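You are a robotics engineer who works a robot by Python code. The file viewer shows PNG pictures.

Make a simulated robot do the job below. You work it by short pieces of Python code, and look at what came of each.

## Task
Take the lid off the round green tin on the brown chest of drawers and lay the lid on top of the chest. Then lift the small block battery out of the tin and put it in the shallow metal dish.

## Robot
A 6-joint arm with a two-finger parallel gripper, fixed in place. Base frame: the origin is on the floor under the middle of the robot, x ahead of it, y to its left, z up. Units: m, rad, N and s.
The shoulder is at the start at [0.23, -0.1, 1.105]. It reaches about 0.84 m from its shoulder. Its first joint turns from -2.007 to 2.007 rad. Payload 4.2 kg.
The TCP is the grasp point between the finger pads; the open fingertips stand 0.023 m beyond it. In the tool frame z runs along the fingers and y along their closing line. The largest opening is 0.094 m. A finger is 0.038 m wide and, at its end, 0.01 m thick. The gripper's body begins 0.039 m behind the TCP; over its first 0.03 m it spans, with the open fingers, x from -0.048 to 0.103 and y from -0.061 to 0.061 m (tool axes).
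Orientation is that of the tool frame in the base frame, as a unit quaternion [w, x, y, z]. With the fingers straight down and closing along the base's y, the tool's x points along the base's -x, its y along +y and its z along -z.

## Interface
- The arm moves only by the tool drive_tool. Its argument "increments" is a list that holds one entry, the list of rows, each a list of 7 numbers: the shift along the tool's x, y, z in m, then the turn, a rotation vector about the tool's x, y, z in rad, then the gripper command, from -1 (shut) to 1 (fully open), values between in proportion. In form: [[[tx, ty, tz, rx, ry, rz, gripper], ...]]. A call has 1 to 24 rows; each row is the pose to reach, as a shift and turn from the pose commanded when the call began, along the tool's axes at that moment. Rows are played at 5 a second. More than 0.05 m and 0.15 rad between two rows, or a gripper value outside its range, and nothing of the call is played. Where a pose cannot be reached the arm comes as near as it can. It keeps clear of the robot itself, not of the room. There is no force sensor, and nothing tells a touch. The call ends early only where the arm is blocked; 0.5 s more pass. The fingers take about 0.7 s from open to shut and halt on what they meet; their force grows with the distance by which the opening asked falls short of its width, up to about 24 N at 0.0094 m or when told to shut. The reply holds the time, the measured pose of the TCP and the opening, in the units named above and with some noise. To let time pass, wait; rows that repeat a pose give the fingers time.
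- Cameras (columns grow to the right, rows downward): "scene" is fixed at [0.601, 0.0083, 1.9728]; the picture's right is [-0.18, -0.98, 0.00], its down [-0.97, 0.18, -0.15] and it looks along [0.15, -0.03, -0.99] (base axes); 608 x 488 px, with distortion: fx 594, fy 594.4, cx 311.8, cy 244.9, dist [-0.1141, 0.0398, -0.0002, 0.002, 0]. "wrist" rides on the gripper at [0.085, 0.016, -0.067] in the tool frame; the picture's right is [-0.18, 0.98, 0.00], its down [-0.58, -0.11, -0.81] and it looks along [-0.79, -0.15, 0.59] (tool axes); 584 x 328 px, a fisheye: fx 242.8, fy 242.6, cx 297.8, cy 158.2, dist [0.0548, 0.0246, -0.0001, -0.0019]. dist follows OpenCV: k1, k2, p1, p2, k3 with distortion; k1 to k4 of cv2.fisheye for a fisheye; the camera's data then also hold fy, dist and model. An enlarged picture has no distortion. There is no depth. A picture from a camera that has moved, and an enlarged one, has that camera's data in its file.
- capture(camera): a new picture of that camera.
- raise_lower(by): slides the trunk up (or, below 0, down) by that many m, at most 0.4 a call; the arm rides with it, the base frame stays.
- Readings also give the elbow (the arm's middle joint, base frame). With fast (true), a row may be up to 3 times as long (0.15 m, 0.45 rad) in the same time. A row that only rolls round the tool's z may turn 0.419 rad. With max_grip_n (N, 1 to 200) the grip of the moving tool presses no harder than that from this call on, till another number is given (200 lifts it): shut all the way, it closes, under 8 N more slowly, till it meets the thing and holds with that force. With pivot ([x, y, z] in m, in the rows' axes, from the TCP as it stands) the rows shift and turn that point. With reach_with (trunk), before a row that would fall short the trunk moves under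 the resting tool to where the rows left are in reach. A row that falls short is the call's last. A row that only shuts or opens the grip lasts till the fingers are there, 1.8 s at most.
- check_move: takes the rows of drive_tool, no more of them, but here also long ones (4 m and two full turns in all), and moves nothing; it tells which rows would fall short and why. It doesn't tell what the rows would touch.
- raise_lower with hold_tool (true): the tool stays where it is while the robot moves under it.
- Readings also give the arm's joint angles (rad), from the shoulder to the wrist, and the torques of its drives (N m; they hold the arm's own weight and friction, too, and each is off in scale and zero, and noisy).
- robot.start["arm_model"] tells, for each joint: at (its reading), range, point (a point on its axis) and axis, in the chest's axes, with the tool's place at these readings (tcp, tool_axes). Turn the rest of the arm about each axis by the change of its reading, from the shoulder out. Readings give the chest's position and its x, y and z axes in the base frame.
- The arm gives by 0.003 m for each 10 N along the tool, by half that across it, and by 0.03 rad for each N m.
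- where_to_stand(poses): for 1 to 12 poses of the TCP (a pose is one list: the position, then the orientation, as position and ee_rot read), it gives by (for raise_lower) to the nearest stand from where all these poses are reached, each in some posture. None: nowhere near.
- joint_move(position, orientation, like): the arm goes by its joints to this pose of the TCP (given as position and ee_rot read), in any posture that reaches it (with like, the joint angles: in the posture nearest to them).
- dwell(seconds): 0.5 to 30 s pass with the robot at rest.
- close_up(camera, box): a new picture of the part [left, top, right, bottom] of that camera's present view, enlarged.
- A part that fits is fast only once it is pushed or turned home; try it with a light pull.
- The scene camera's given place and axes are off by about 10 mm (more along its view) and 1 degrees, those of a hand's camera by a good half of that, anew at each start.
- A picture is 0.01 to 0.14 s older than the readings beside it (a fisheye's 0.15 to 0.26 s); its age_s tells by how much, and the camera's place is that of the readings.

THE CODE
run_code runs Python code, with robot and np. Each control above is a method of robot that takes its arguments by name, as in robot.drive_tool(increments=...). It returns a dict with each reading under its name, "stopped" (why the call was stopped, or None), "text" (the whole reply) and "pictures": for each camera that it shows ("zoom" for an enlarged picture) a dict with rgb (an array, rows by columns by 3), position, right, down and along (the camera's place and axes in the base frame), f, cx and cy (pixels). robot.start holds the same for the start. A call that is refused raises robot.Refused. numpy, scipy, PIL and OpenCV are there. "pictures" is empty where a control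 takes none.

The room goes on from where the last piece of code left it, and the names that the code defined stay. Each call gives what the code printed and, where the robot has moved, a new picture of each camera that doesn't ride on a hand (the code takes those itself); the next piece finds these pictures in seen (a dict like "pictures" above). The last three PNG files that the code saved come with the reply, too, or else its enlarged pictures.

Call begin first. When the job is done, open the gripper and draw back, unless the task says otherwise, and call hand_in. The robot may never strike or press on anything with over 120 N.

Request:
begin()

```text
The code runs in /workdir/runs/start0.
time: 0.0
position: [0.4761, -0.3692, 1.1208]
ee_rot: [0.0, 0.0, 1.0, 0.0]
grip_width: 0.0939
joint angles: [0.833, 0.155, 0.0, 2.023, 0.0, 0.963, -0.831]
joint torques: [0.42, -12.07, -0.67, -6.57, 0.04, 0.11, 0.07]
elbow: [0.2908, -0.1685, 1.4434]
trunk travel left (down, up): [-0.7, 0.29]
chest position: [0.2302, -0.0004, 1.1053]
chest axes: [[1.0, -0.0002, 0.0], [0.0002, 1.0, 0.0001], [0.0, -0.0001, 1.0]]
at 0 s; pictures: scene
```

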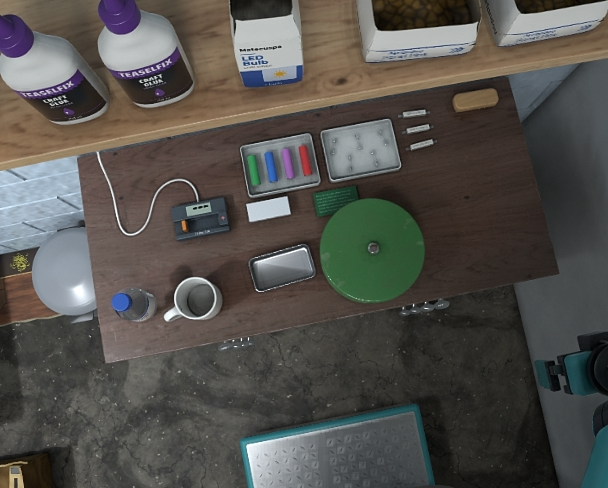

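```python
import json
from PIL import Image
s=robot.start
for k,v in s.items():
    if k!='pictures': print(k, v)
for k,p in s['pictures'].items():
    print(k,{a:b for a,b in p.items() if a!='rgb'})
r=robot.close_up(camera='scene',box=[230,170,450,330])
Image.fromarray(r['pictures']['zoom']['rgb']).save('z1.png')
print({a:b for a,b in r['pictures']['zoom'].items() if a!='rgb'}, r['pictures']['zoom']['rgb'].shape)
r=robot.capture(camera='wrist')
Image.fromarray(r['pictures']['wrist']['rgb']).save('w.png')
print({a:b for a,b in r['pictures']['wrist'].items() if a!='rgb'})
r=robot.close_up(camera='scene',box=[60,50,580,380])
Image.fromarray(r['pictures']['zoom']['rgb']).save('z2.png')
```

```text
stopped None
text time: 0.0
position: [0.4761, -0.3692, 1.1208]
ee_rot: [0.0, 0.0, 1.0, 0.0]
grip_width: 0.0939
joint angles: [0.833, 0.155, 0.0, 2.023, 0.0, 0.963, -0.831]
joint torques: [0.42, -12.07, -0.67, -6.57, 0.04, 0.11, 0.07]
elbow: [0.2908, -0.1685, 1.4434]
trunk travel left (down, up): [-0.7, 0.29]
chest position: [0.2302, -0.0004, 1.1053]
chest axes: [[1.0, -0.0002, 0.0], [0.0002, 1.0, 0.0001], [0.0, -0.0001, 1.0]]
time 0.0
position [0.4761, -0.3692, 1.1208]
ee_rot [0.0, 0.0, 1.0, 0.0]
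grip_width 0.0939
joint angles [0.833, 0.155, 0.0, 2.023, 0.0, 0.963, -0.831]
joint torques [0.42, -12.07, -0.67, -6.57, 0.04, 0.11, 0.07]
elbow [0.2908, -0.1685, 1.4434]
trunk travel left (down, up) [-0.7, 0.29]
chest position [0.2302, -0.0004, 1.1053]
chest axes [[1.0, -0.0002, 0.0], [0.0002, 1.0, 0.0001], [0.0, -0.0001, 1.0]]
arm_model {'at': [0.83165, 0.15464, 0.0, 2.02336, 0.0, 0.96342, -0.83147], 'range': [[-1.95477, 1.95477], [-0.31416, 2.70526], [0.0, 0.0], [0.03491, 2.56563], [-1.46608, 1.46608], [-2.00713, 2.00713], [-3.00197, 3.00197]], 'point': [[0.0, -0.0999, -0.0999], [0.0, -0.0999, 0.0001], [0.0108, -0.1118, 0.1038], [0.0605, -0.1663, 0.3401], [0.2041, -0.3239, 0.2365], [0.2462, -0.37, 0.1931], [0.2462, -0.37, 0.1231]], 'axis': [[0.0, -0.0001, -1.0], [0.7391, 0.6736, 0.0], [0.0, 0.0, 0.0], [0.7391, 0.6736, 0.0], [-0.3844, 0.4216, -0.8213], [0.739, 0.6737, 0.0], [0.0001, -0.0001, -1.0]], 'slides': [False, False, False, False, False, False, False], 'tcp': [0.2462, -0.37, 0.0161], 'tool_axes': [[-1.0, 0.0001, -0.0001], [0.0001, 1.0, -0.0001], [0.0001, -0.0001, -1.0]]}
scene {'position': array([0.601 , 0.0083, 1.9728]), 'right': array([-0.1801, -0.9837,  0.    ]), 'down': array([-0.9725,  0.178 , -0.1502]), 'along': array([ 0.1478, -0.027 , -0.9887]), 'f': 594.0, 'cx': 311.8, 'cy': 244.9, 'fy': 594.4, 'dist': array([-0.1141,  0.0398, -0.0002,  0.002 ,  0.    ]), 'model': 'radial', 'age_s': 0.107}
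wrist {'position': array([ 0.3902, -0.3558,  1.1869]), 'right': array([1.846e-01, 9.829e-01, 4.000e-04]), 'down': array([ 0.5819, -0.1096,  0.8059]), 'along': array([ 0.7921, -0.1485, -0.5921]), 'f': 242.8, 'cx': 297.8, 'cy': 158.2, 'fy': 242.6, 'dist': array([ 0.0548,  0.0246, -0.0001, -0.0019]), 'model': 'fisheye', 'age_s': 0.244}
{'position': array([0.601 , 0.0083, 1.9728]), 'right': array([-0.1801, -0.9837,  0.    ]), 'down': array([-0.9725,  0.178 , -0.1502]), 'along': array([ 0.1478, -0.027 , -0.9887]), 'f': 1631.0, 'cx': 225.7, 'cy': 228.9, 'age_s': 0.107} (486, 608, 3)
{'position': array([ 0.3902, -0.3558,  1.1869]), 'right': array([1.846e-01, 9.829e-01, 4.000e-04]), 'down': array([ 0.5819, -0.1096,  0.8059]), 'along': array([ 0.7921, -0.1485, -0.5921]), 'f': 242.8, 'cx': 297.8, 'cy': 158.2, 'fy': 242.6, 'dist': array([ 0.0548,  0.0246, -0.0001, -0.0019]), 'model': 'fisheye', 'age_s': 0.244}
at 0 s; pictures: z1.png, w.png, z2.png
```

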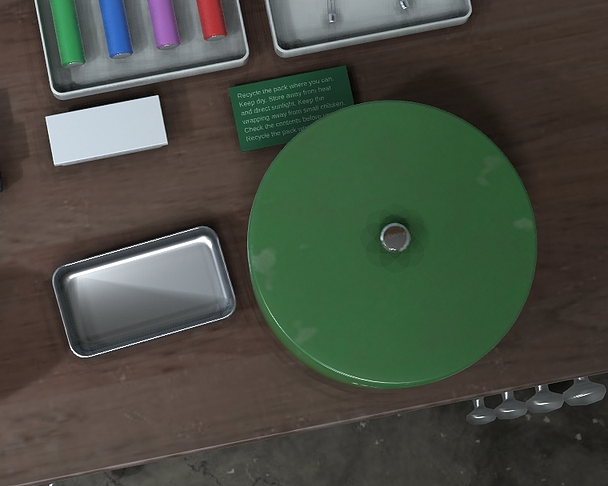

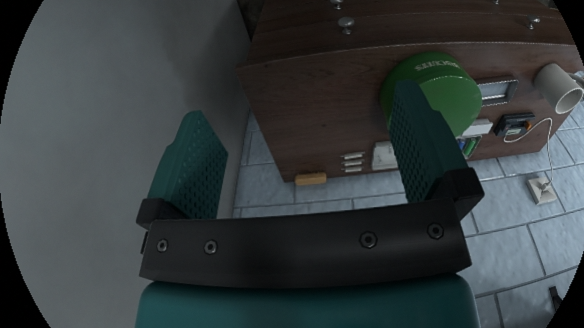

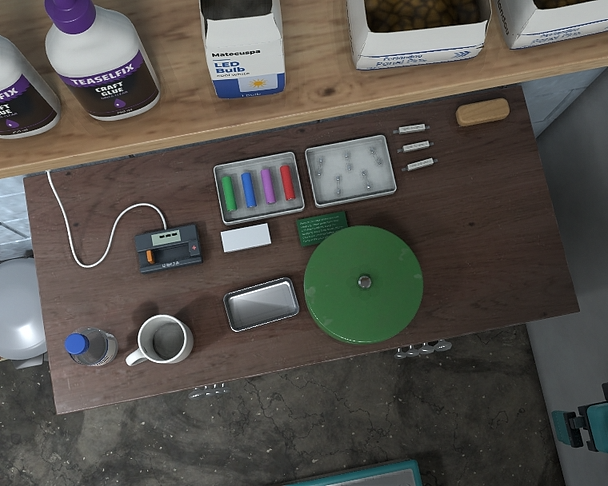

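```python
import cv2
from scipy.spatial.transform import Rotation as Rot
def ray(p,u,v):
    f=p['f']; fy=p.get('fy',f)
    K=np.array([[f,0,p['cx']],[0,fy,p['cy']],[0,0,1.]])
    pt=np.array([[[u,v]]],dtype=np.float64)
    m=p.get('model')
    if m=='fisheye':
        xd=np.array([(u-p['cx'])/f,(v-p['cy'])/fy]); td=np.linalg.norm(xd); k=p['dist']
        t=td
        for i in range(30):
            t=td/(1+k[0]*t**2+k[1]*t**4+k[2]*t**6+k[3]*t**8)
        d=np.array([*(np.sin(t)*xd/max(td,1e-9)),np.cos(t)])
    elif m=='radial':
        x=cv2.undistortPoints(pt,K,np.array(p['dist']))[0,0]; d=np.array([x[0],x[1],1])
    else:
        d=np.array([(u-p['cx'])/f,(v-p['cy'])/fy,1])
    w=d[0]*np.array(p['right'])+d[1]*np.array(p['down'])+d[2]*np.array(p['along'])
    return np.array(p['position']),w/np.linalg.norm(w)
def proj(p,X):
    X=np.array(X)-p['position']; c=np.array([X@p['right'],X@p['down'],X@p['along']])
    f=p['f']; fy=p.get('fy',f); m=p.get('model')
    if m=='fisheye':
        rr=np.hypot(c[0],c[1]); t=np.arctan2(rr,c[2]); k=p['dist']
        td=t*(1+k[0]*t**2+k[1]*t**4+k[2]*t**6+k[3]*t**8)
        x=c[:2]/max(rr,1e-9)*td
    elif m=='radial':
        x=c[:2]/c[2]; k1,k2,p1,p2,k3=p['dist']; r2=x@x
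        x=x*(1+k1*r2+k2*r2**2+k3*r2**3)+np.array([2*p1*x[0]*x[1]+p2*(r2+2*x[0]**2),p1*(r2+2*x[1]**2)+2*p2*x[0]*x[1]])
    else: x=c[:2]/c[2]
    return np.array([x[0]*f+p['cx'],x[1]*fy+p['cy']])
def onz(p,u,v,z):
    o,d=ray(p,u,v); return o+d*(z-o[2])/d[2]
def tri(obs):
    A=np.zeros((3,3)); b=np.zeros(3); R=[]
    for p,u,v in obs:
        o,d=ray(p,u,v); M=np.eye(3)-np.outer(d,d); A+=M; b+=M@o; R.append((o,M))
    X=np.linalg.solve(A,b)
    return X.round(4),[round(float(np.linalg.norm(M@(X-o))),4) for o,M in R]
S0=robot.start['pictures']['scene']; W0=robot.start['pictures']['wrist']
print('corner front right',tri([(S0,559,273),(W0,236,69)]))
print('corner back right',tri([(S0,509,76),(W0,284,182)]))
print('wood block',tri([(S0,475,99),(W0,310,179)]))
print('mug',tri([(S0,198,298),(W0,569,99)]))
r=robot.close_up(camera='wrist',box=[360,20,584,190])
Image.fromarray(r['pictures']['zoom']['rgb']).save('z1.png')
```

```text
corner front right (array([ 0.6313, -0.5252,  0.7615]), [0.0043, 0.0043])
corner back right (array([ 1.0727, -0.5244,  0.7667]), [0.0072, 0.0072])
wood block (array([ 1.0242, -0.4286,  0.7938]), [0.0087, 0.0087])
mug (array([0.7066, 0.2046, 0.869 ]), [0.001, 0.001])
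at 0 s; pictures: z1.png
```

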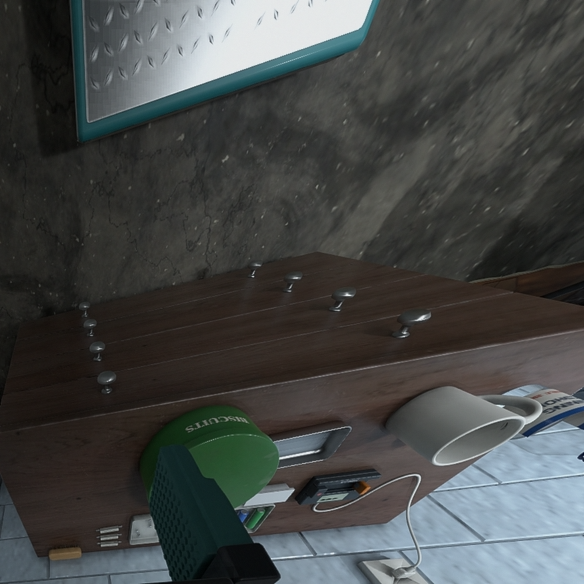

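```python
for n,u,v,z in [('fl',105,362,.765),('fr',559,273,.765),('br',509,76,.765),('bl',78,156,.765),('knob',374,247,.87),('tinL',321,250,.85),('tinR',425,250,.85),('tinT',372,198,.85),('tinB',372,302,.85),
 ('dish',282,267,.77),('d1',248,259,.78),('d2',309,243,.78),('d3',316,277,.78),('d4',256,293,.78),('greenbox',356,186,.78),('tray',402,170,.78),('fuse',438,143,.77),('fuse',408,149,.77),('wood',499,105,.78),('wood',454,111,.78)]:
    print(n,onz(S0,u,v,z).round(3))
for z in (1.1,1.2,1.3,1.4,1.5):
    print(z,onz(S0,0,168,z).round(3),onz(S0,300,115,z).round(3),onz(S0,600,61,z).round(3))
```

```text
fl [0.62  0.433 0.765]
fr [ 0.631 -0.519  0.765]
br [ 1.072 -0.517  0.765]
bl [1.062 0.436 0.765]
knob [ 0.741 -0.136  0.87 ]
tinL [ 0.756 -0.038  0.85 ]
tinR [ 0.72  -0.234  0.85 ]
tinT [ 0.838 -0.154  0.85 ]
tinB [ 0.641 -0.114  0.85 ]
dish [0.747 0.043 0.77 ]
d1 [0.774 0.108 0.78 ]
d2 [ 0.784 -0.019  0.78 ]
d3 [ 0.713 -0.021  0.78 ]
d4 [0.703 0.104 0.78 ]
greenbox [ 0.884 -0.136  0.78 ]
tray [ 0.9   -0.237  0.78 ]
fuse [ 0.947 -0.327  0.77 ]
fuse [ 0.946 -0.261  0.77 ]
wood [ 1.005 -0.473  0.78 ]
wood [ 1.008 -0.373  0.78 ]
1.1 [0.94  0.445 1.1  ] [ 0.934 -0.034  1.1  ] [ 0.943 -0.527  1.1  ]
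1.2 [0.901 0.395 1.2  ] [ 0.896 -0.029  1.2  ] [ 0.904 -0.466  1.2  ]
1.3 [0.862 0.345 1.3  ] [ 0.858 -0.024  1.3  ] [ 0.865 -0.404  1.3  ]
1.4 [0.823 0.295 1.4  ] [ 0.82  -0.019  1.4  ] [ 0.826 -0.343  1.4  ]
1.5 [0.785 0.245 1.5  ] [ 0.782 -0.015  1.5  ] [ 0.786 -0.282  1.5  ]
at 0 s; pictures: none, as the robot has not moved
```

```python
def q2R(q): return Rot.from_quat([q[1],q[2],q[3],q[0]])
def R2q(R):
    q=R.as_quat(); return [q[3],q[0],q[1],q[2]]
RD=q2R([0,0,1,0])
ST={'p':np.array(robot.start['position']),'R':q2R(robot.start['ee_rot']),'g':1.0,'last':None}
def brief(r):
    print('t',r['time'],'pos',r['position'],'q',r['ee_rot'],'w',r['grip_width'],'stopped',r['stopped'])
    print('   j',r['joint angles'],'tq',r['joint torques'],'elbow',r['elbow'])
def mkrows(p,R,g,step,rstep,hold=0):
    p0,R0=ST['p'],ST['R']
    dp=R0.inv().apply(np.array(p)-p0); rv=(R0.inv()*R).as_rotvec()
    n=max(1,int(np.ceil(max(np.linalg.norm(dp)/step,np.linalg.norm(rv)/rstep)-1e-9)))
    return dp,rv,n
def move(p=None,R=None,g=None,step=0.03,rstep=0.1,hold=0,quiet=False,**kw):
    p=ST['p'].copy() if p is None else np.array(p,float); R=ST['R'] if R is None else R; g=ST['g'] if g is None else g
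    while True:
        dp,rv,n=mkrows(p,R,g,step,rstep)
        m=min(n,24-hold)
        rows=[[*(dp*(i+1)/n),*(rv*(i+1)/n),g] for i in range(m)]
        if m==n: rows+= [rows[-1]]*hold
        r=robot.drive_tool(increments=[[[float(x) for x in row] for row in rows]],**kw)
        ST['p']=ST['p']+ST['R'].apply(dp*m/n); ST['R']=ST['R']*Rot.from_rotvec(rv*m/n); ST['g']=g; ST['last']=r
        err=np.linalg.norm(np.array(r['position'])-ST['p'])
        if r['stopped'] or err>0.008:
            print('!! short/stopped',err,r['text']); ST['p']=np.array(r['position']); ST['R']=q2R(r['ee_rot']); return r
        if m==n: break
    if not quiet: brief(r)
    return r
def check(p,R=None):
    R=ST['R'] if R is None else R
    dp,rv,n=mkrows(p,R,ST['g'],0.05,0.15); n=min(n,24)
    r=robot.check_move(increments=[[[float(x) for x in [*(dp*(i+1)/n),*(rv*(i+1)/n),ST['g']]] for i in range(n)]]); print(r['text'])
def cap(cam='wrist',name=None,up=2):
    p=robot.capture(camera=cam)['pictures'][cam]
    if name:
        im=Image.fromarray(p['rgb']); im=im.resize((im.width*up,im.height*up),Image.LANCZOS); im.save(name)
    return p
def zoom(cam,box,name=None):
    p=robot.close_up(camera=cam,box=[int(b) for b in box])['pictures']['zoom']
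    if name: Image.fromarray(p['rgb']).save(name)
    return p
print(onz(S0,515,290,0),onz(S0,558,488,0))
for P in ([0.6,-0.15,1.05],[0.74,-0.135,0.87],[0.77,-0.38,0.79],[0.745,0.043,0.78],[0.74,-0.135,0.78],[0.74,-0.135,1.0]):
    print(P); check(P)
```

```text
[ 0.62215985 -0.68949365  0.        ] [-0.0391582 -0.69131    0.       ]
[0.6, -0.15, 1.05]
every row is in reach
[0.74, -0.135, 0.87]
every row is in reach
[0.77, -0.38, 0.79]
every row is in reach
[0.745, 0.043, 0.78]
every row is in reach
[0.74, -0.135, 0.78]
every row is in reach
[0.74, -0.135, 1.0]
every row is in reach
at 0 s; pictures: scene
```

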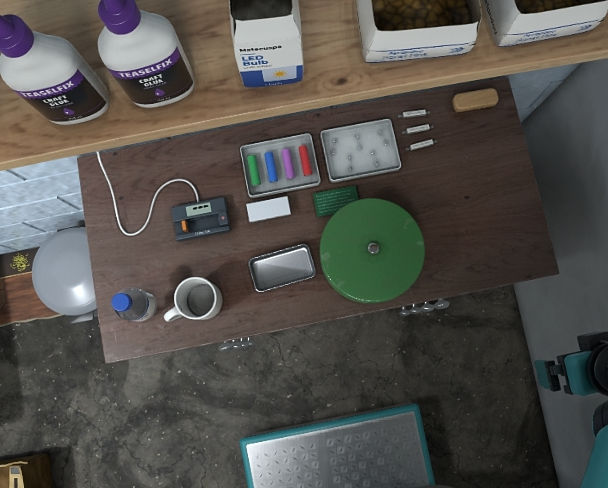

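```python
move([0.58,-0.15,1.03])
W1=cap('wrist','w1.png')
S1=cap('scene')
move([0.66,-0.135,0.98])
W2=cap('wrist','w2.png')
```

```text
t 2.2 pos [0.5795, -0.1528, 1.0308] q [-0.001, 0.0, 1.0, -0.001] w 0.0939 stopped None
   j [0.145, 0.288, 0.0, 2.192, 0.003, 0.661, -0.147] tq [1.07, -12.77, -0.69, -5.42, -0.01, 0.04, 0.07] elbow [0.3626, -0.1182, 1.4286]
t 3.4 pos [0.6595, -0.1363, 0.9792] q [-0.001, 0.0, 1.0, 0.0] w 0.0939 stopped None
   j [0.082, 0.555, 0.0, 1.943, 0.0, 0.648, -0.082] tq [0.84, -17.24, -0.7, -4.89, -0.08, 0.04, 0.06] elbow [0.4436, -0.1169, 1.3817]
at 3 s; pictures: scene, w1.png, w2.png
```

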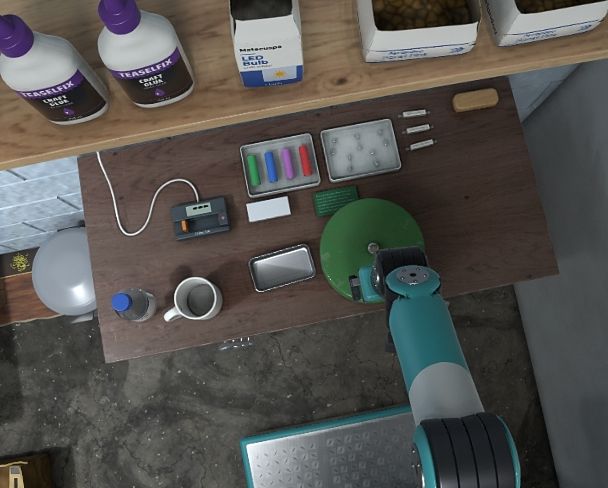

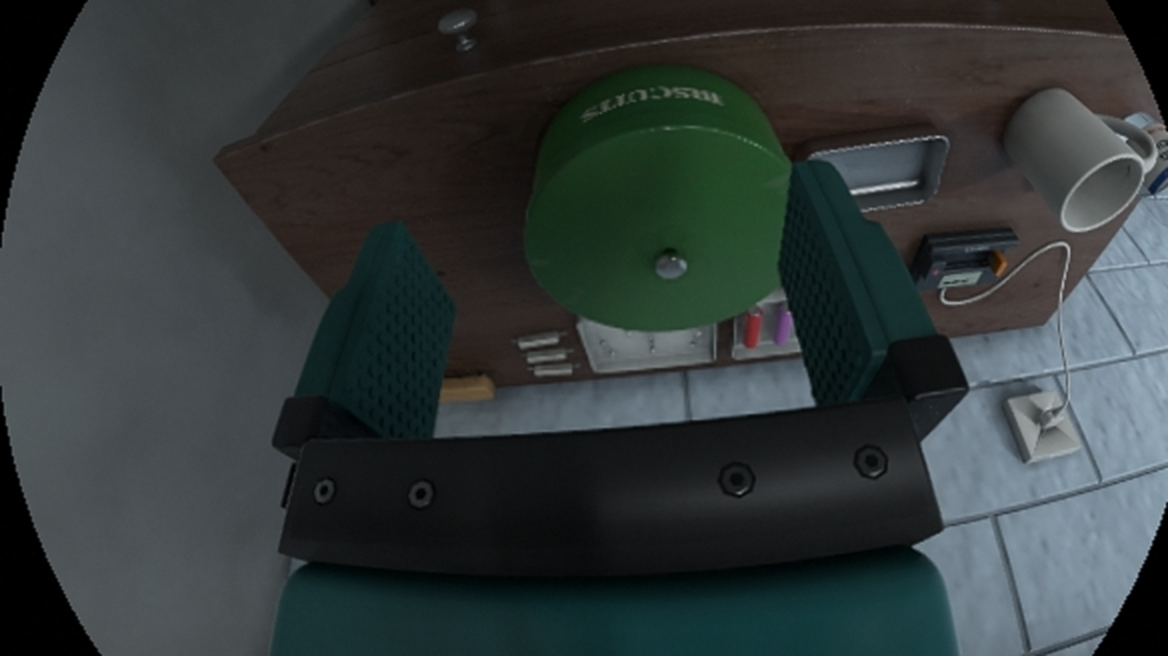

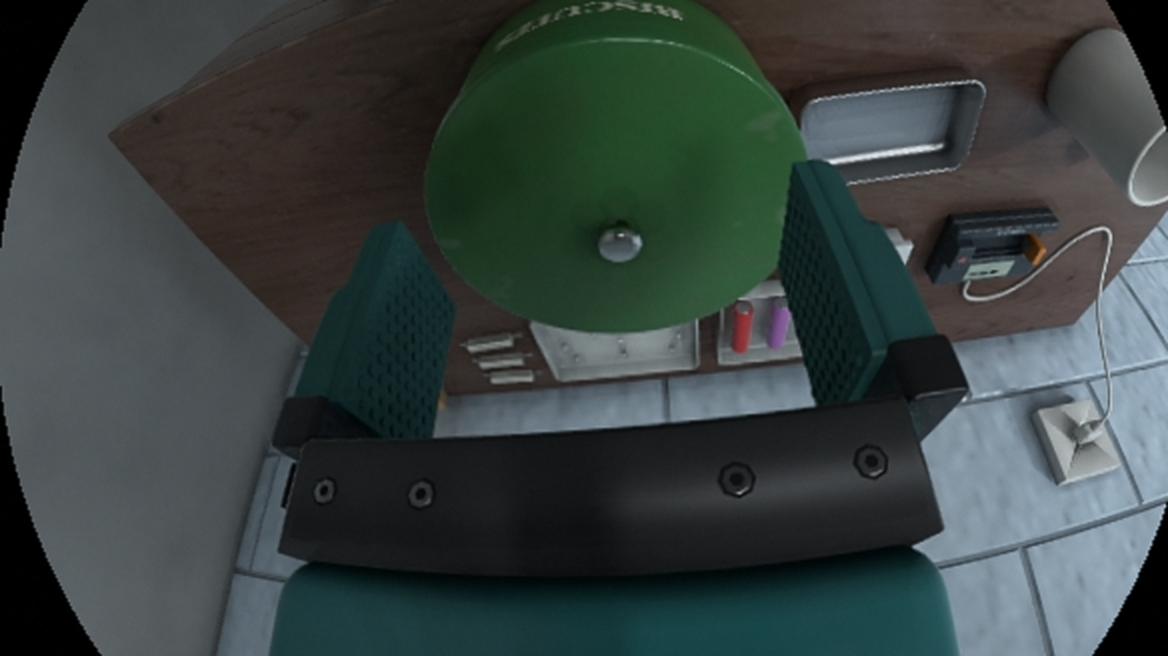

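```python
print('knob',tri([(S0,374,247.5),(W1,671/2,266/2),(W2,620/2,245/2)]))
print('corner',tri([(S0,559,273),(W0,236,69),(W1,215/2,158/2),(W2,109/2,134/2)]))
print('corner w',tri([(W0,236,69),(W1,215/2,158/2),(W2,109/2,134/2)]))
Z2=zoom('wrist',[280,92,340,152],'z1.png')
move([0.64,-0.135,0.90])
W3=cap('wrist','w1.png')
```

```text
knob (array([ 0.7382, -0.1354,  0.8811]), [0.0011, 0.0032, 0.0042])
corner (array([ 0.6306, -0.5231,  0.7668]), [0.0045, 0.0046, 0.0034, 0.0039])
corner w (array([ 0.6319, -0.5281,  0.7637]), [0.0011, 0.0043, 0.0037])
t 4.5 pos [0.6398, -0.135, 0.902] q [0.0, 0.0, 1.0, 0.0] w 0.0939 stopped None
   j [0.086, 0.702, 0.0, 2.03, 0.0, 0.41, -0.086] tq [0.26, -17.9, -0.67, -3.56, 0.04, 0.19, 0.1] elbow [0.4818, -0.1224, 1.3487]
at 4 s; pictures: scene, z1.png, w1.png
```

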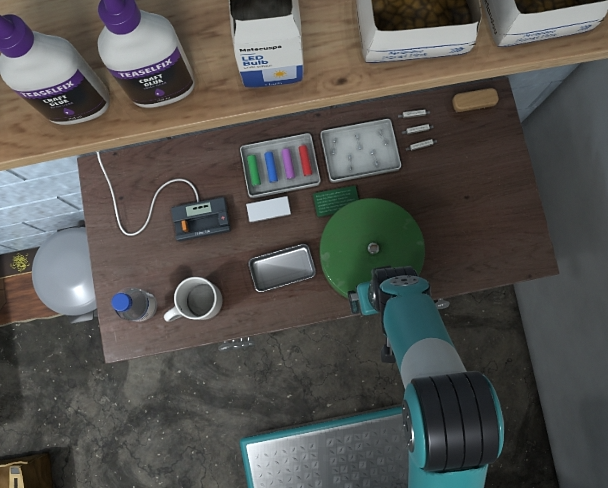

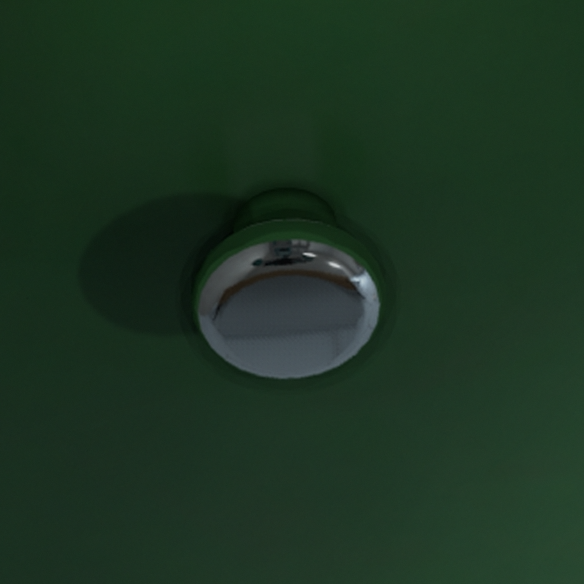

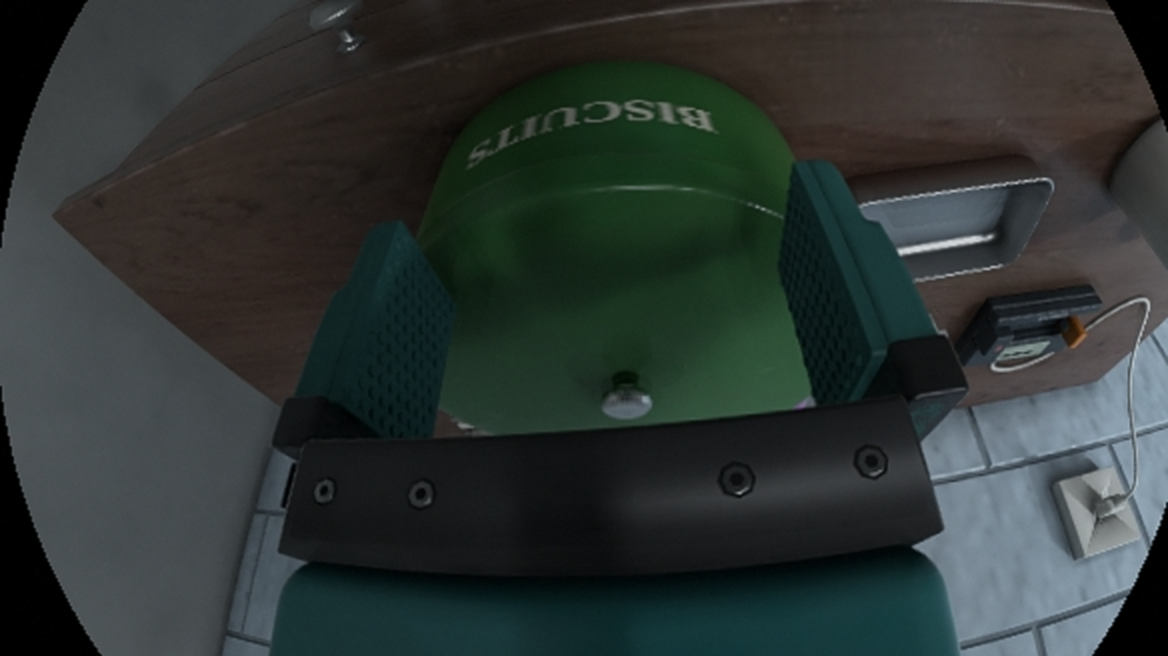

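```python
Z3=zoom('wrist',[283,168,343,228],'z1.png')
move([0.64,-0.135,0.94])
move([0.735,-0.135,0.94])
W4=cap('wrist','w1.png')
```

```text
t 5.3 pos [0.6376, -0.1363, 0.94] q [0.0, 0.0, 1.0, 0.0] w 0.0939 stopped None
   j [0.087, 0.604, 0.0, 2.037, 0.0, 0.501, -0.087] tq [0.76, -16.58, -0.69, -4.6, 0.06, 0.2, 0.03] elbow [0.458, -0.121, 1.3709]
t 6.5 pos [0.7336, -0.1357, 0.9387] q [-0.002, 0.0, 1.0, 0.0] w 0.0939 stopped None
   j [0.072, 0.789, 0.0, 1.632, 0.0, 0.723, -0.072] tq [0.29, -20.62, -0.66, -5.22, 0.01, 0.07, 0.09] elbow [0.5011, -0.1204, 1.3271]
at 7 s; pictures: scene, z1.png, w1.png
```

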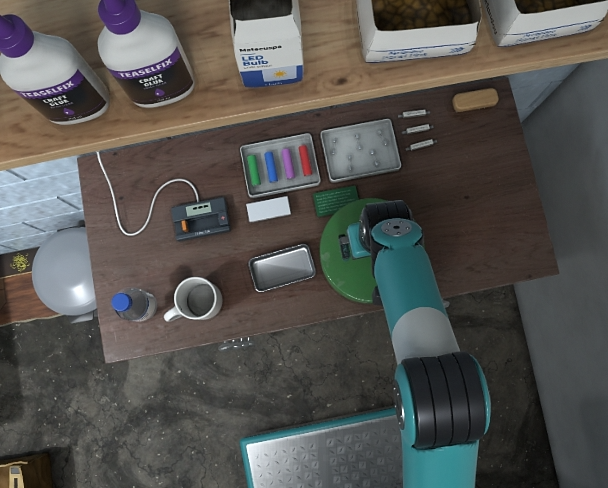

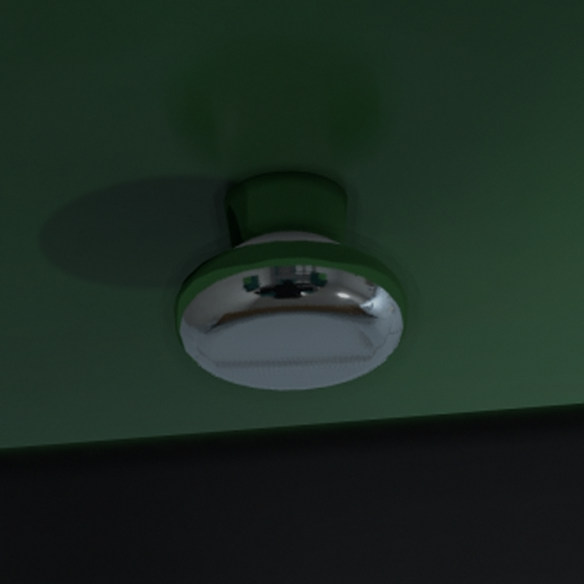

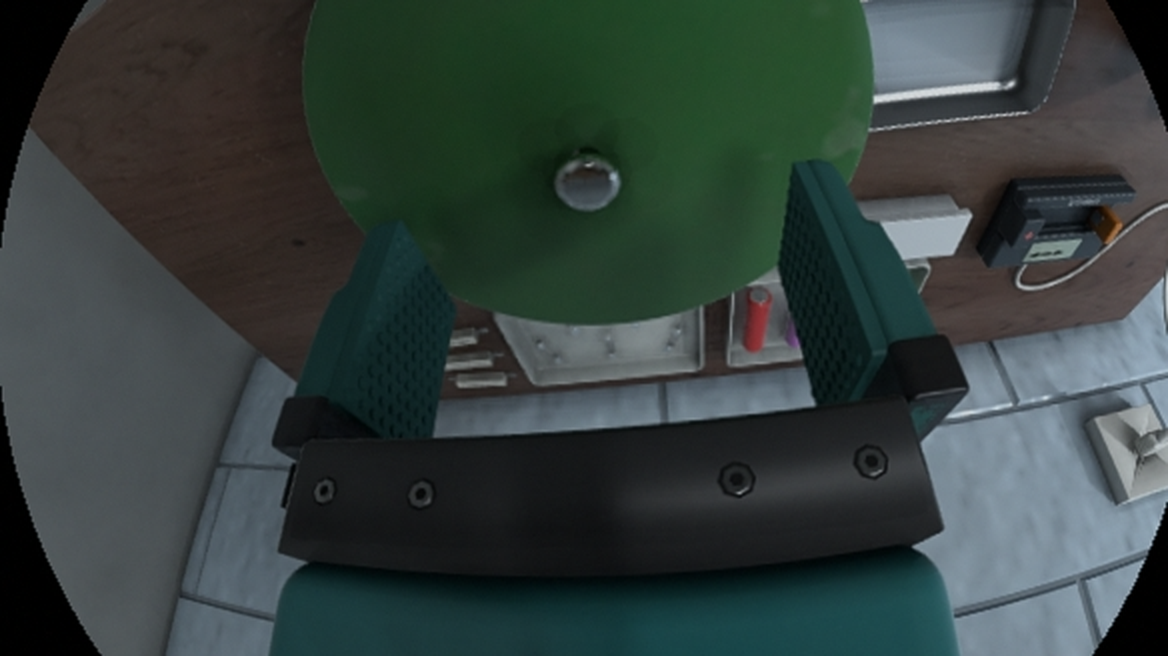

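```python
Z4=zoom('wrist',[264,60,324,120],'z1.png')
print('knob head',tri([(Z2,288,299),(Z3,291,316),(W4,587/2,182/2)]))
print('knob head',tri([(Z2,288,299),(Z3,291,316),(W4,587/2,182/2),(W1,671/2,264/2)]))
print('widths',[ (w/Z['f']*np.linalg.norm(Z['position']-np.array([.738,-.135,.875]))) for Z,w in ((Z2,190),(Z3,232),(Z3,122))])
from scipy.optimize import least_squares
pts=[(W2,[(425,190),(440,128),(500,68),(610,38),(700,52),(770,100),(803,150),(440,250),(500,305),(620,332),(720,312),(770,275)]),
(W4,[(304,80),(315,10),(320,160),(360,225),(480,310),(580,324),(700,308),(770,272),(860,165),(874,85),(865,10)]),
(W3,[(620,187),(700,193),(780,216),(530,195),(450,226)]),
(W1,[(526,240),(560,160),(670,126),(750,142),(545,290),(650,331),(740,316)])]
def res(x):
    out=[]
    for p,L in pts:
        for u,v in L:
            X=onz(p,u/2,v/2,x[2]); out.append(np.hypot(X[0]-x[0],X[1]-x[1])-x[3])
    return out
f=least_squares(res,[.738,-.135,.855,.1]); print(f.x.round(4),np.round(f.fun,4))
# foot of knob
for z in (.85,.855,.86): print(z,onz(Z3,288,171,z).round(4),onz(Z2,286,187,z).round(4))
```

```text
knob head (array([ 0.7488, -0.1422,  0.8724]), [0.0018, 0.0001, 0.0017])
knob head (array([ 0.7426, -0.1391,  0.8768]), [0.001, 0.0027, 0.0048, 0.0073])
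widths [np.float64(0.020715429931186448), np.float64(0.022052456020637757), np.float64(0.011596550148783647)]
[ 0.7464 -0.1403  0.8586  0.1029] [-0.002  -0.0011 -0.0014 -0.0029 -0.0034 -0.0048 -0.0036 -0.0009 -0.0018
 -0.0031  0.0005 -0.0018  0.0024  0.0014  0.0034  0.0041  0.0083  0.0039
  0.0036  0.0013 -0.0006 -0.0026 -0.0021  0.0034  0.0025  0.0022  0.0059
  0.0071 -0.0104 -0.0007  0.0003  0.0025 -0.0101 -0.0053  0.0059]
0.85 [ 0.7594 -0.1431  0.85  ] [ 0.7514 -0.1407  0.85  ]
0.855 [ 0.7507 -0.1421  0.855 ] [ 0.7469 -0.1402  0.855 ]
0.86 [ 0.742  -0.1412  0.86  ] [ 0.7423 -0.1397  0.86  ]
at 7 s; pictures: z1.png
```

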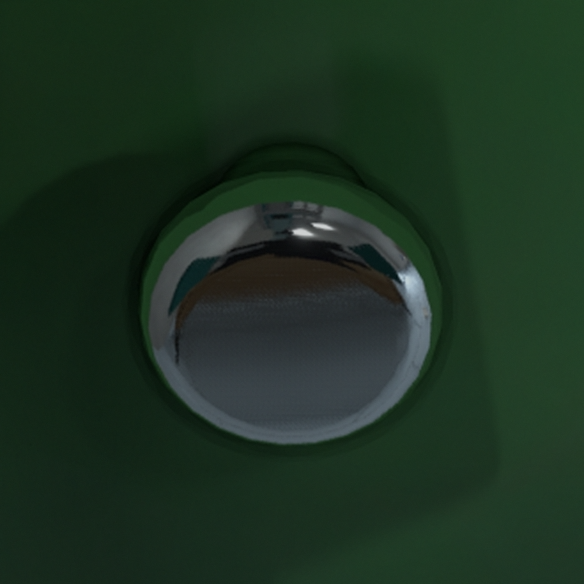

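```python
def Rz(deg,tilt=0,roll=0):
    return Rot.from_euler('z',deg,degrees=True)*Rot.from_euler('y',tilt,degrees=True)*Rot.from_euler('x',roll,degrees=True)*RD
V=[]
def view():
    robot.dwell(seconds=0.6)
    p=cap('wrist'); V.append(p)
    c=proj(p,[0.746,-0.14,0.874])
    b=[c[0]-35,c[1]-35,c[0]+35,c[1]+35]
    try: p['z']=zoom('wrist',b)
    except Exception as e: print(e,c); p['z']=None
    return p
view()
for P,R in [([0.72,-0.16,0.96],Rz(45)),([0.735,-0.17,0.95],Rz(85)),([0.66,-0.135,0.97],Rz(0)),([0.72,-0.11,0.96],Rz(-45)),([0.735,-0.10,0.95],Rz(-85)),([0.70,-0.135,0.96],Rz(0,-20)),([0.72,-0.135,0.96],Rz(0,15)),([0.72,-0.135,0.925],Rz(0))]:
    move(P,R,quiet=True); view()
brief(ST['last'])
def sheet(ims,cols,name,size=None):
    ims=[Image.fromarray(i) for i in ims]
    if size: ims=[i.resize(size,Image.LANCZOS) for i in ims]
    w,h=ims[0].size; rows=(len(ims)+cols-1)//cols
    S=Image.new('RGB',(w*cols,h*rows))
    for k,i in enumerate(ims): S.paste(i,((k%cols)*w,(k//cols)*h))
    S.save(name)
sheet([p['rgb'] for p in V],3,'a.png')
sheet([p['z']['rgb'] for p in V if p['z']],3,'b.png',(400,400))
print([p['z']['rgb'].shape for p in V if p['z']])
```

```text
t 28.6 pos [0.7197, -0.1348, 0.9242] q [-0.001, 0.002, 1.0, -0.001] w 0.0939 stopped None
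   j [0.07, 0.789, 0.0, 1.7, 0.002, 0.654, -0.068] tq [0.25, -20.32, -0.7, -4.98, 0.12, 0.08, 0.09] elbow [0.5068, -0.1172, 1.326]
[(584, 584, 3), (584, 584, 3), (584, 584, 3), (584, 584, 3), (584, 584, 3), (584, 584, 3), (584, 584, 3), (584, 584, 3), (584, 584, 3)]
at 29 s; pictures: scene, a.png, b.png
```

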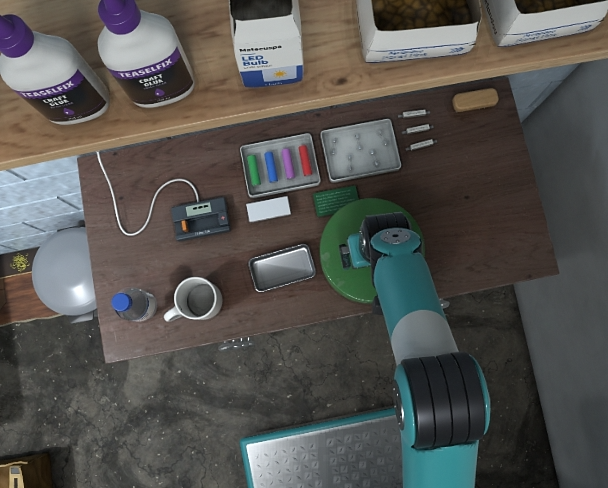

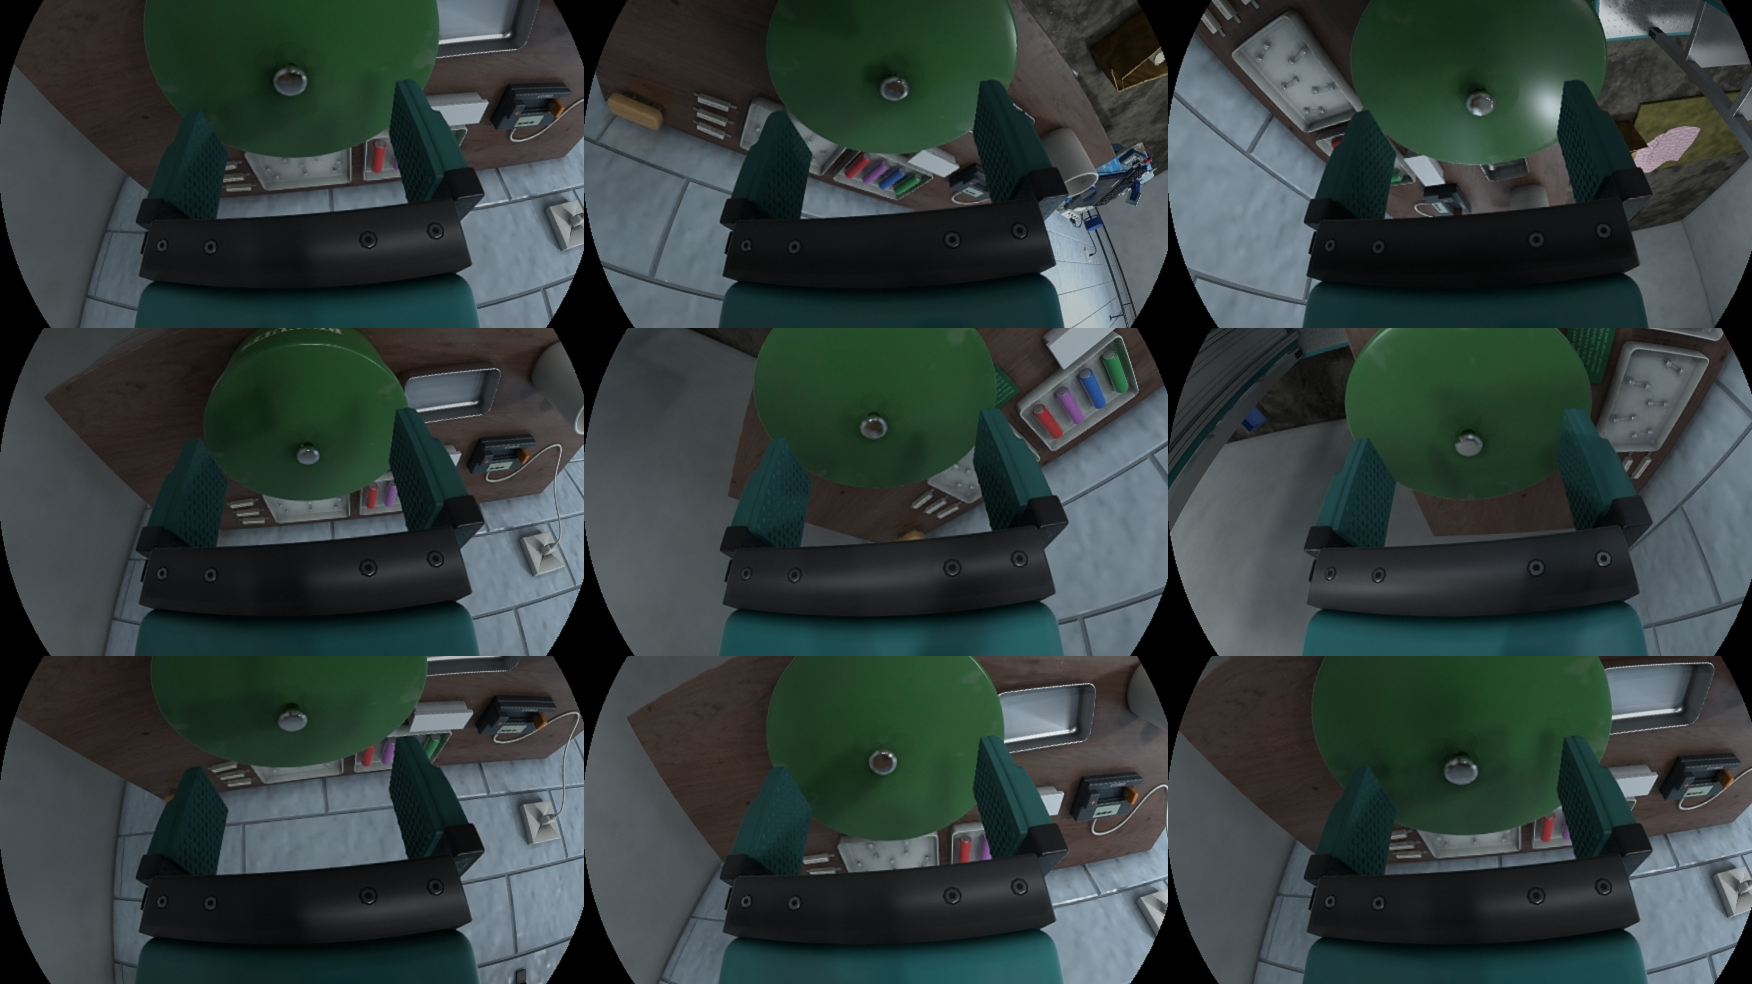

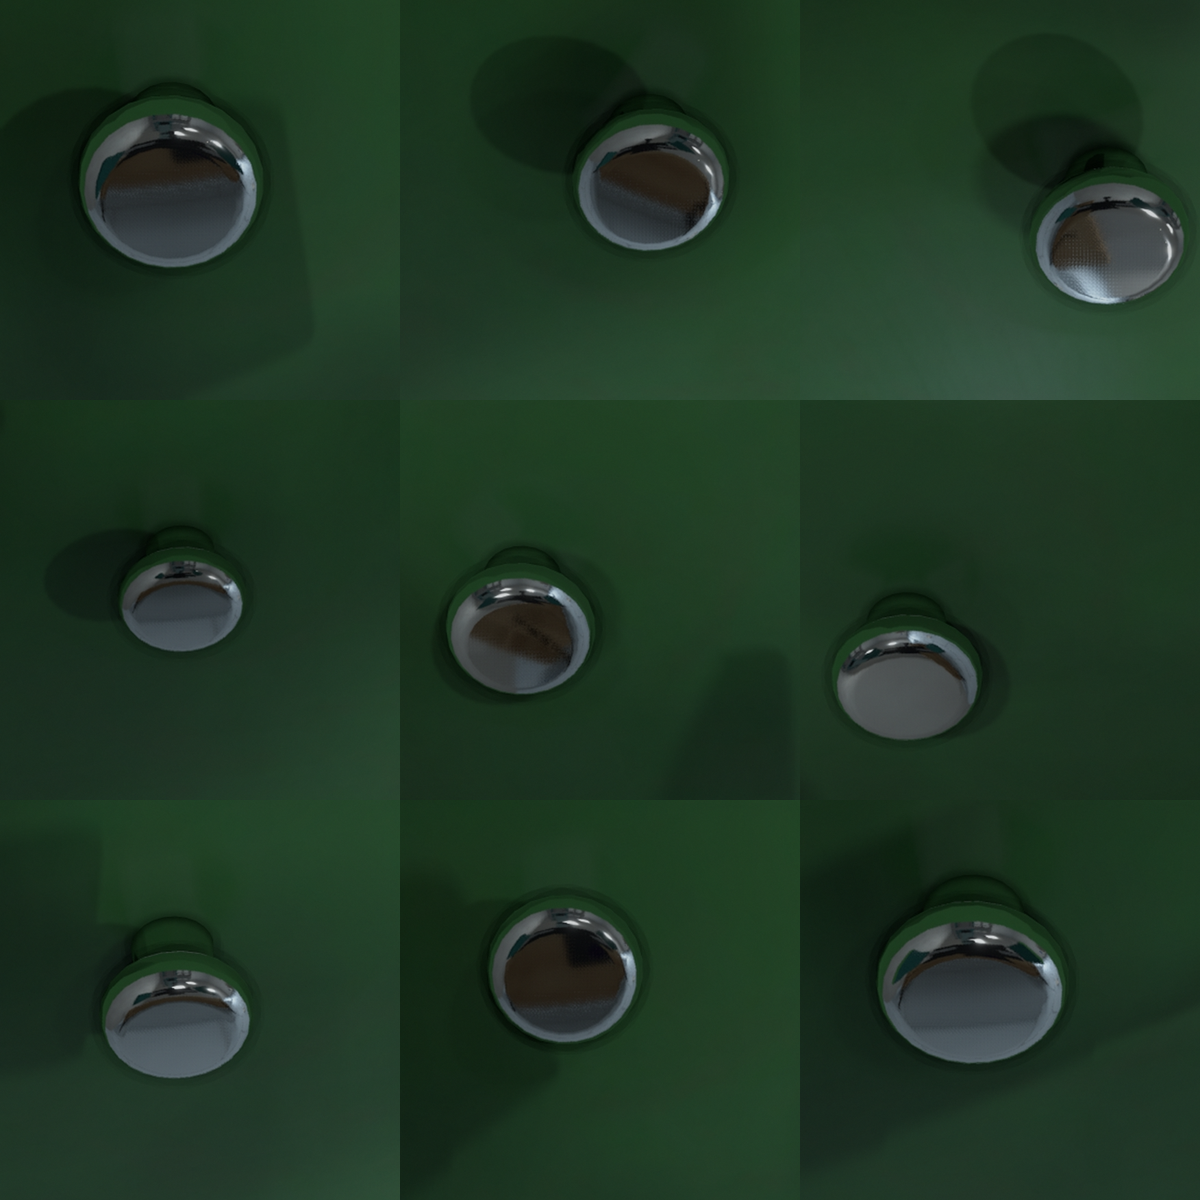

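```python
kc=[(171,181),(652,180),(1108,238),(181,598),(521,629),(907,677),(177,1014),(565,969),(972,982)]
kc=[((u%400)*584/400,(v%400)*584/400) for u,v in kc]
def corr(p,x,ref=None):
    ref=p if ref is None else ref
    Rc=np.array([ref['right'],ref['down'],ref['along']]).T
    dR=Rot.from_rotvec(Rc@x[3:6])
    q=dict(p); q['position']=np.array(p['position'])+Rc@x[:3]
    for k in ('right','down','along'): q[k]=dR.apply(np.array(p[k]))
    return q
# rim points by colour
def rimpts(p):
    im=cv2.GaussianBlur(p['rgb'].astype(np.float32),(0,0),0.7)
    g=im[...,1]-im[...,0]
    out=[]
    for a in np.arange(0,360,6):
        d=np.array([np.cos(np.radians(a)),np.sin(np.radians(a)),0])
        C=np.array([.743,-.134,.857])
        if d@(p['position']-C)>0.09: continue
        rs=np.linspace(.085,.12,71); uv=np.array([proj(p,C+r*d) for r in rs])
        if uv[:,1].min()<3 or uv[:,1].max()>200: continue
        if any((140<u<235 and v>105) or (385<u<490 and v>75) for u,v in uv): continue
        val=cv2.remap(g,uv[:,0].astype(np.float32)[None],uv[:,1].astype(np.float32)[None],cv2.INTER_LINEAR)[0]
        hi=val[:10].mean(); lo=val[-8:].mean()
        if hi-lo<14: continue
        k=np.where(val<(hi+lo)/2)[0][0]
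        out.append(uv[k])
    return out
RP=[rimpts(p) for p in V]; print([len(r) for r in RP])
def res(x,det=False):
    o=[];o2=[]
    for p,c,rp in zip(V,kc,RP):
        z=corr(p['z'],x,p); O,d=ray(z,*c); e=x[6:9]-O; o+=list((e-d*(e@d))/0.0004)
        q=corr(p,x)
        for u,v in rp:
            X=onz(q,u,v,x[9]); o2.append((np.hypot(X[0]-x[6],X[1]-x[7])-x[10])/0.002)
    if det: return np.array(o)*0.4,np.array(o2)*2
    return np.r_[o,o2,x[:3]/0.004,x[3:6]/0.008]
f=least_squares(res,[0,0,0,0,0,0,.745,-.135,.875,.857,.1],loss='soft_l1',x_scale=0.01)
print(f.x.round(4)); a,b=res(f.x,True); print(a.reshape(-1,3).round(1),b.std())
print(np.sqrt(np.diag(np.linalg.inv(f.jac.T@f.jac))).round(4))
CAL=f.x[:6].copy()
print(tri([(p['z'],*c) for p,c in zip(V,kc)]))
```

```text
[25, 28, 26, 19, 22, 16, 22, 25, 24]
[-0.0013 -0.001  -0.0022  0.0042  0.0018  0.0023  0.7321 -0.1421  0.8814
  0.8658  0.1   ]
[[-0.3  0.2 -0.2]
 [ 0.7  0.9  0.8]
 [ 0.4 -0.9 -0.7]
 [-0.1  0.2 -0.1]
 [-0.3 -0.2  0. ]
 [-0.1 -0.2  0.2]
 [-0.   0.2 -0.1]
 [-0.3  0.9 -0.3]
 [ 0.4 -0.2  0.4]] 2.86594900421808
[0.0008 0.0012 0.0013 0.0036 0.0043 0.0037 0.0003 0.0003 0.0013 0.0015
 0.001 ]
(array([ 0.7324, -0.1415,  0.8846]), [0.0007, 0.0014, 0.0015, 0.0002, 0.0009, 0.0006, 0.0001, 0.0012, 0.0011])
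at 29 s; pictures: none, as the robot has not moved
```

```python
K=f.x[6:9].copy()
for i,(u,v),w in [(0,(175,84),180),(3,(181,126),125),(6,(174,116),148),(8,(172,76),189),(5,(107,192),151),(4,(120,146),149)]:
    z=corr(V[i]['z'],CAL,V[i]); O,d=ray(z,u*1.46,v*1.46)
    h=np.linalg.norm(K[:2]-O[:2])-0.0058
    print(i,(O+d*h/np.linalg.norm(d[:2])).round(4), 'dia',w*1.46/z['f']*np.linalg.norm(K-O))
def wv(name=None,up=2):
    robot.dwell(seconds=0.6)
    p0=cap('wrist',name,up); p=corr(p0,CAL); p['raw']=p0; return p
def wz(p,box,name=None):
    return corr(zoom('wrist',box,name),CAL,p['raw'])
move([K[0],K[1],0.925],Rz(0),g=-0.1,hold=3)
p=wv('w1.png')
r=ST['last']
for dy in (-1,1):
    for dx in (-.019,0,.019):
        print(dx,dy,2*proj(p,np.array(r['position'])+q2R(r['ee_rot']).apply([dx,dy*r['grip_width']/2,0.023])))
```

```text
0 [ 0.7265 -0.1407  0.8719] dia 0.021794034957929913
3 [ 0.7264 -0.141   0.8707] dia 0.020798220950040695
6 [ 0.7264 -0.1409  0.8704] dia 0.022081196764286194
8 [ 0.7264 -0.1408  0.8696] dia 0.02119450698730952
5 [ 0.7327 -0.1363  0.8698] dia 0.021644525906447627
4 [ 0.7289 -0.1373  0.8703] dia 0.0218279306649476
t 30.1 pos [0.7319, -0.1434, 0.9258] q [-0.002, 0.002, 1.0, -0.001] w 0.0422 stopped None
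   j [0.086, 0.813, 0.0, 1.642, 0.003, 0.688, -0.084] tq [0.47, -20.18, -0.71, -5.1, 0.06, 0.03, 0.07] elbow [0.5079, -0.1239, 1.3223]
-0.019 -1 [538.82506115 300.28431686]
0 -1 [519.475123   256.74775739]
0.019 -1 [496.04344154 203.22402289]
-0.019 1 [683.05801987 283.25868271]
0 1 [679.677941   235.70427231]
0.019 1 [674.80961672 176.49620123]
at 31 s; pictures: scene, w1.png
```

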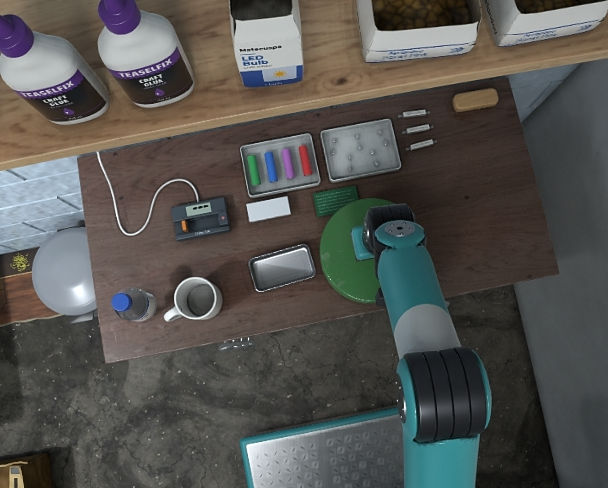

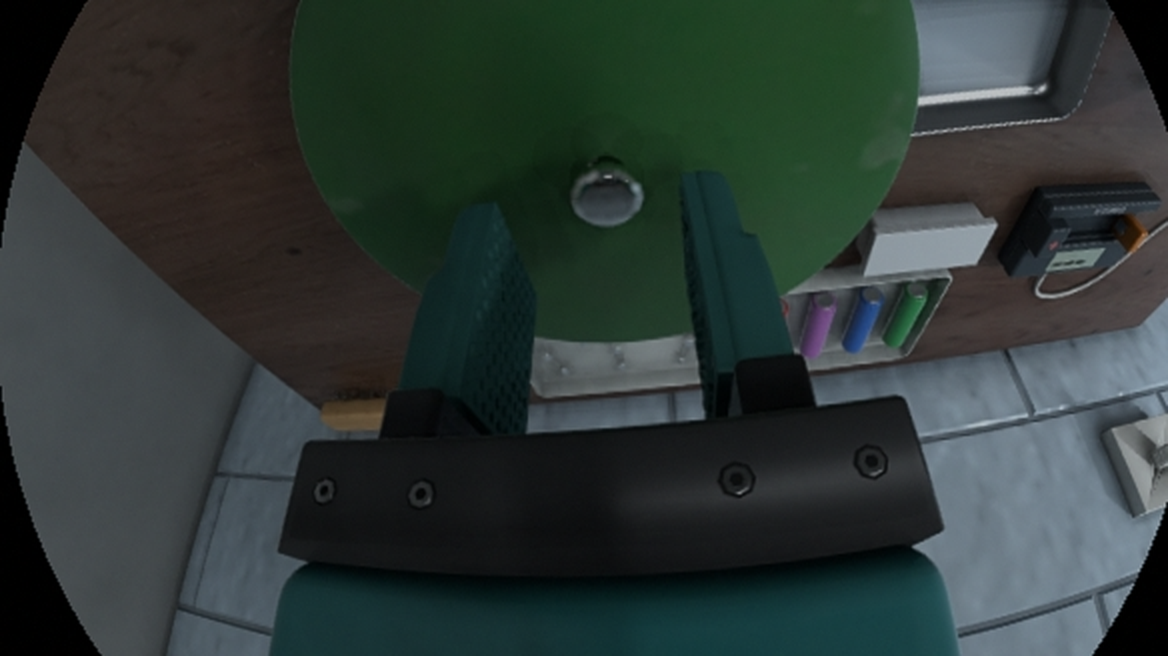

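```python
move([K[0],K[1],0.8965],step=0.008,hold=1)
p=wv('w1.png')
z=wz(p,[230,70,380,190],'z1.png')
r=robot.dwell(seconds=0.5); brief(r)
```

```text
t 32.0 pos [0.7316, -0.1432, 0.8954] q [-0.002, 0.002, 1.0, -0.001] w 0.0422 stopped None
   j [0.084, 0.871, 0.0, 1.637, 0.003, 0.635, -0.082] tq [-0.07, -20.0, -0.66, -5.1, 0.01, 0.02, 0.12] elbow [0.5197, -0.1266, 1.3012]
t 33.1 pos [0.7316, -0.1429, 0.8953] q [-0.002, 0.002, 1.0, -0.001] w 0.0422 stopped None
   j [0.084, 0.873, 0.0, 1.637, 0.003, 0.635, -0.082] tq [0.49, -20.62, -0.61, -5.1, 0.03, 0.12, 0.08] elbow [0.5197, -0.1266, 1.3012]
at 33 s; pictures: scene, w1.png, z1.png
```

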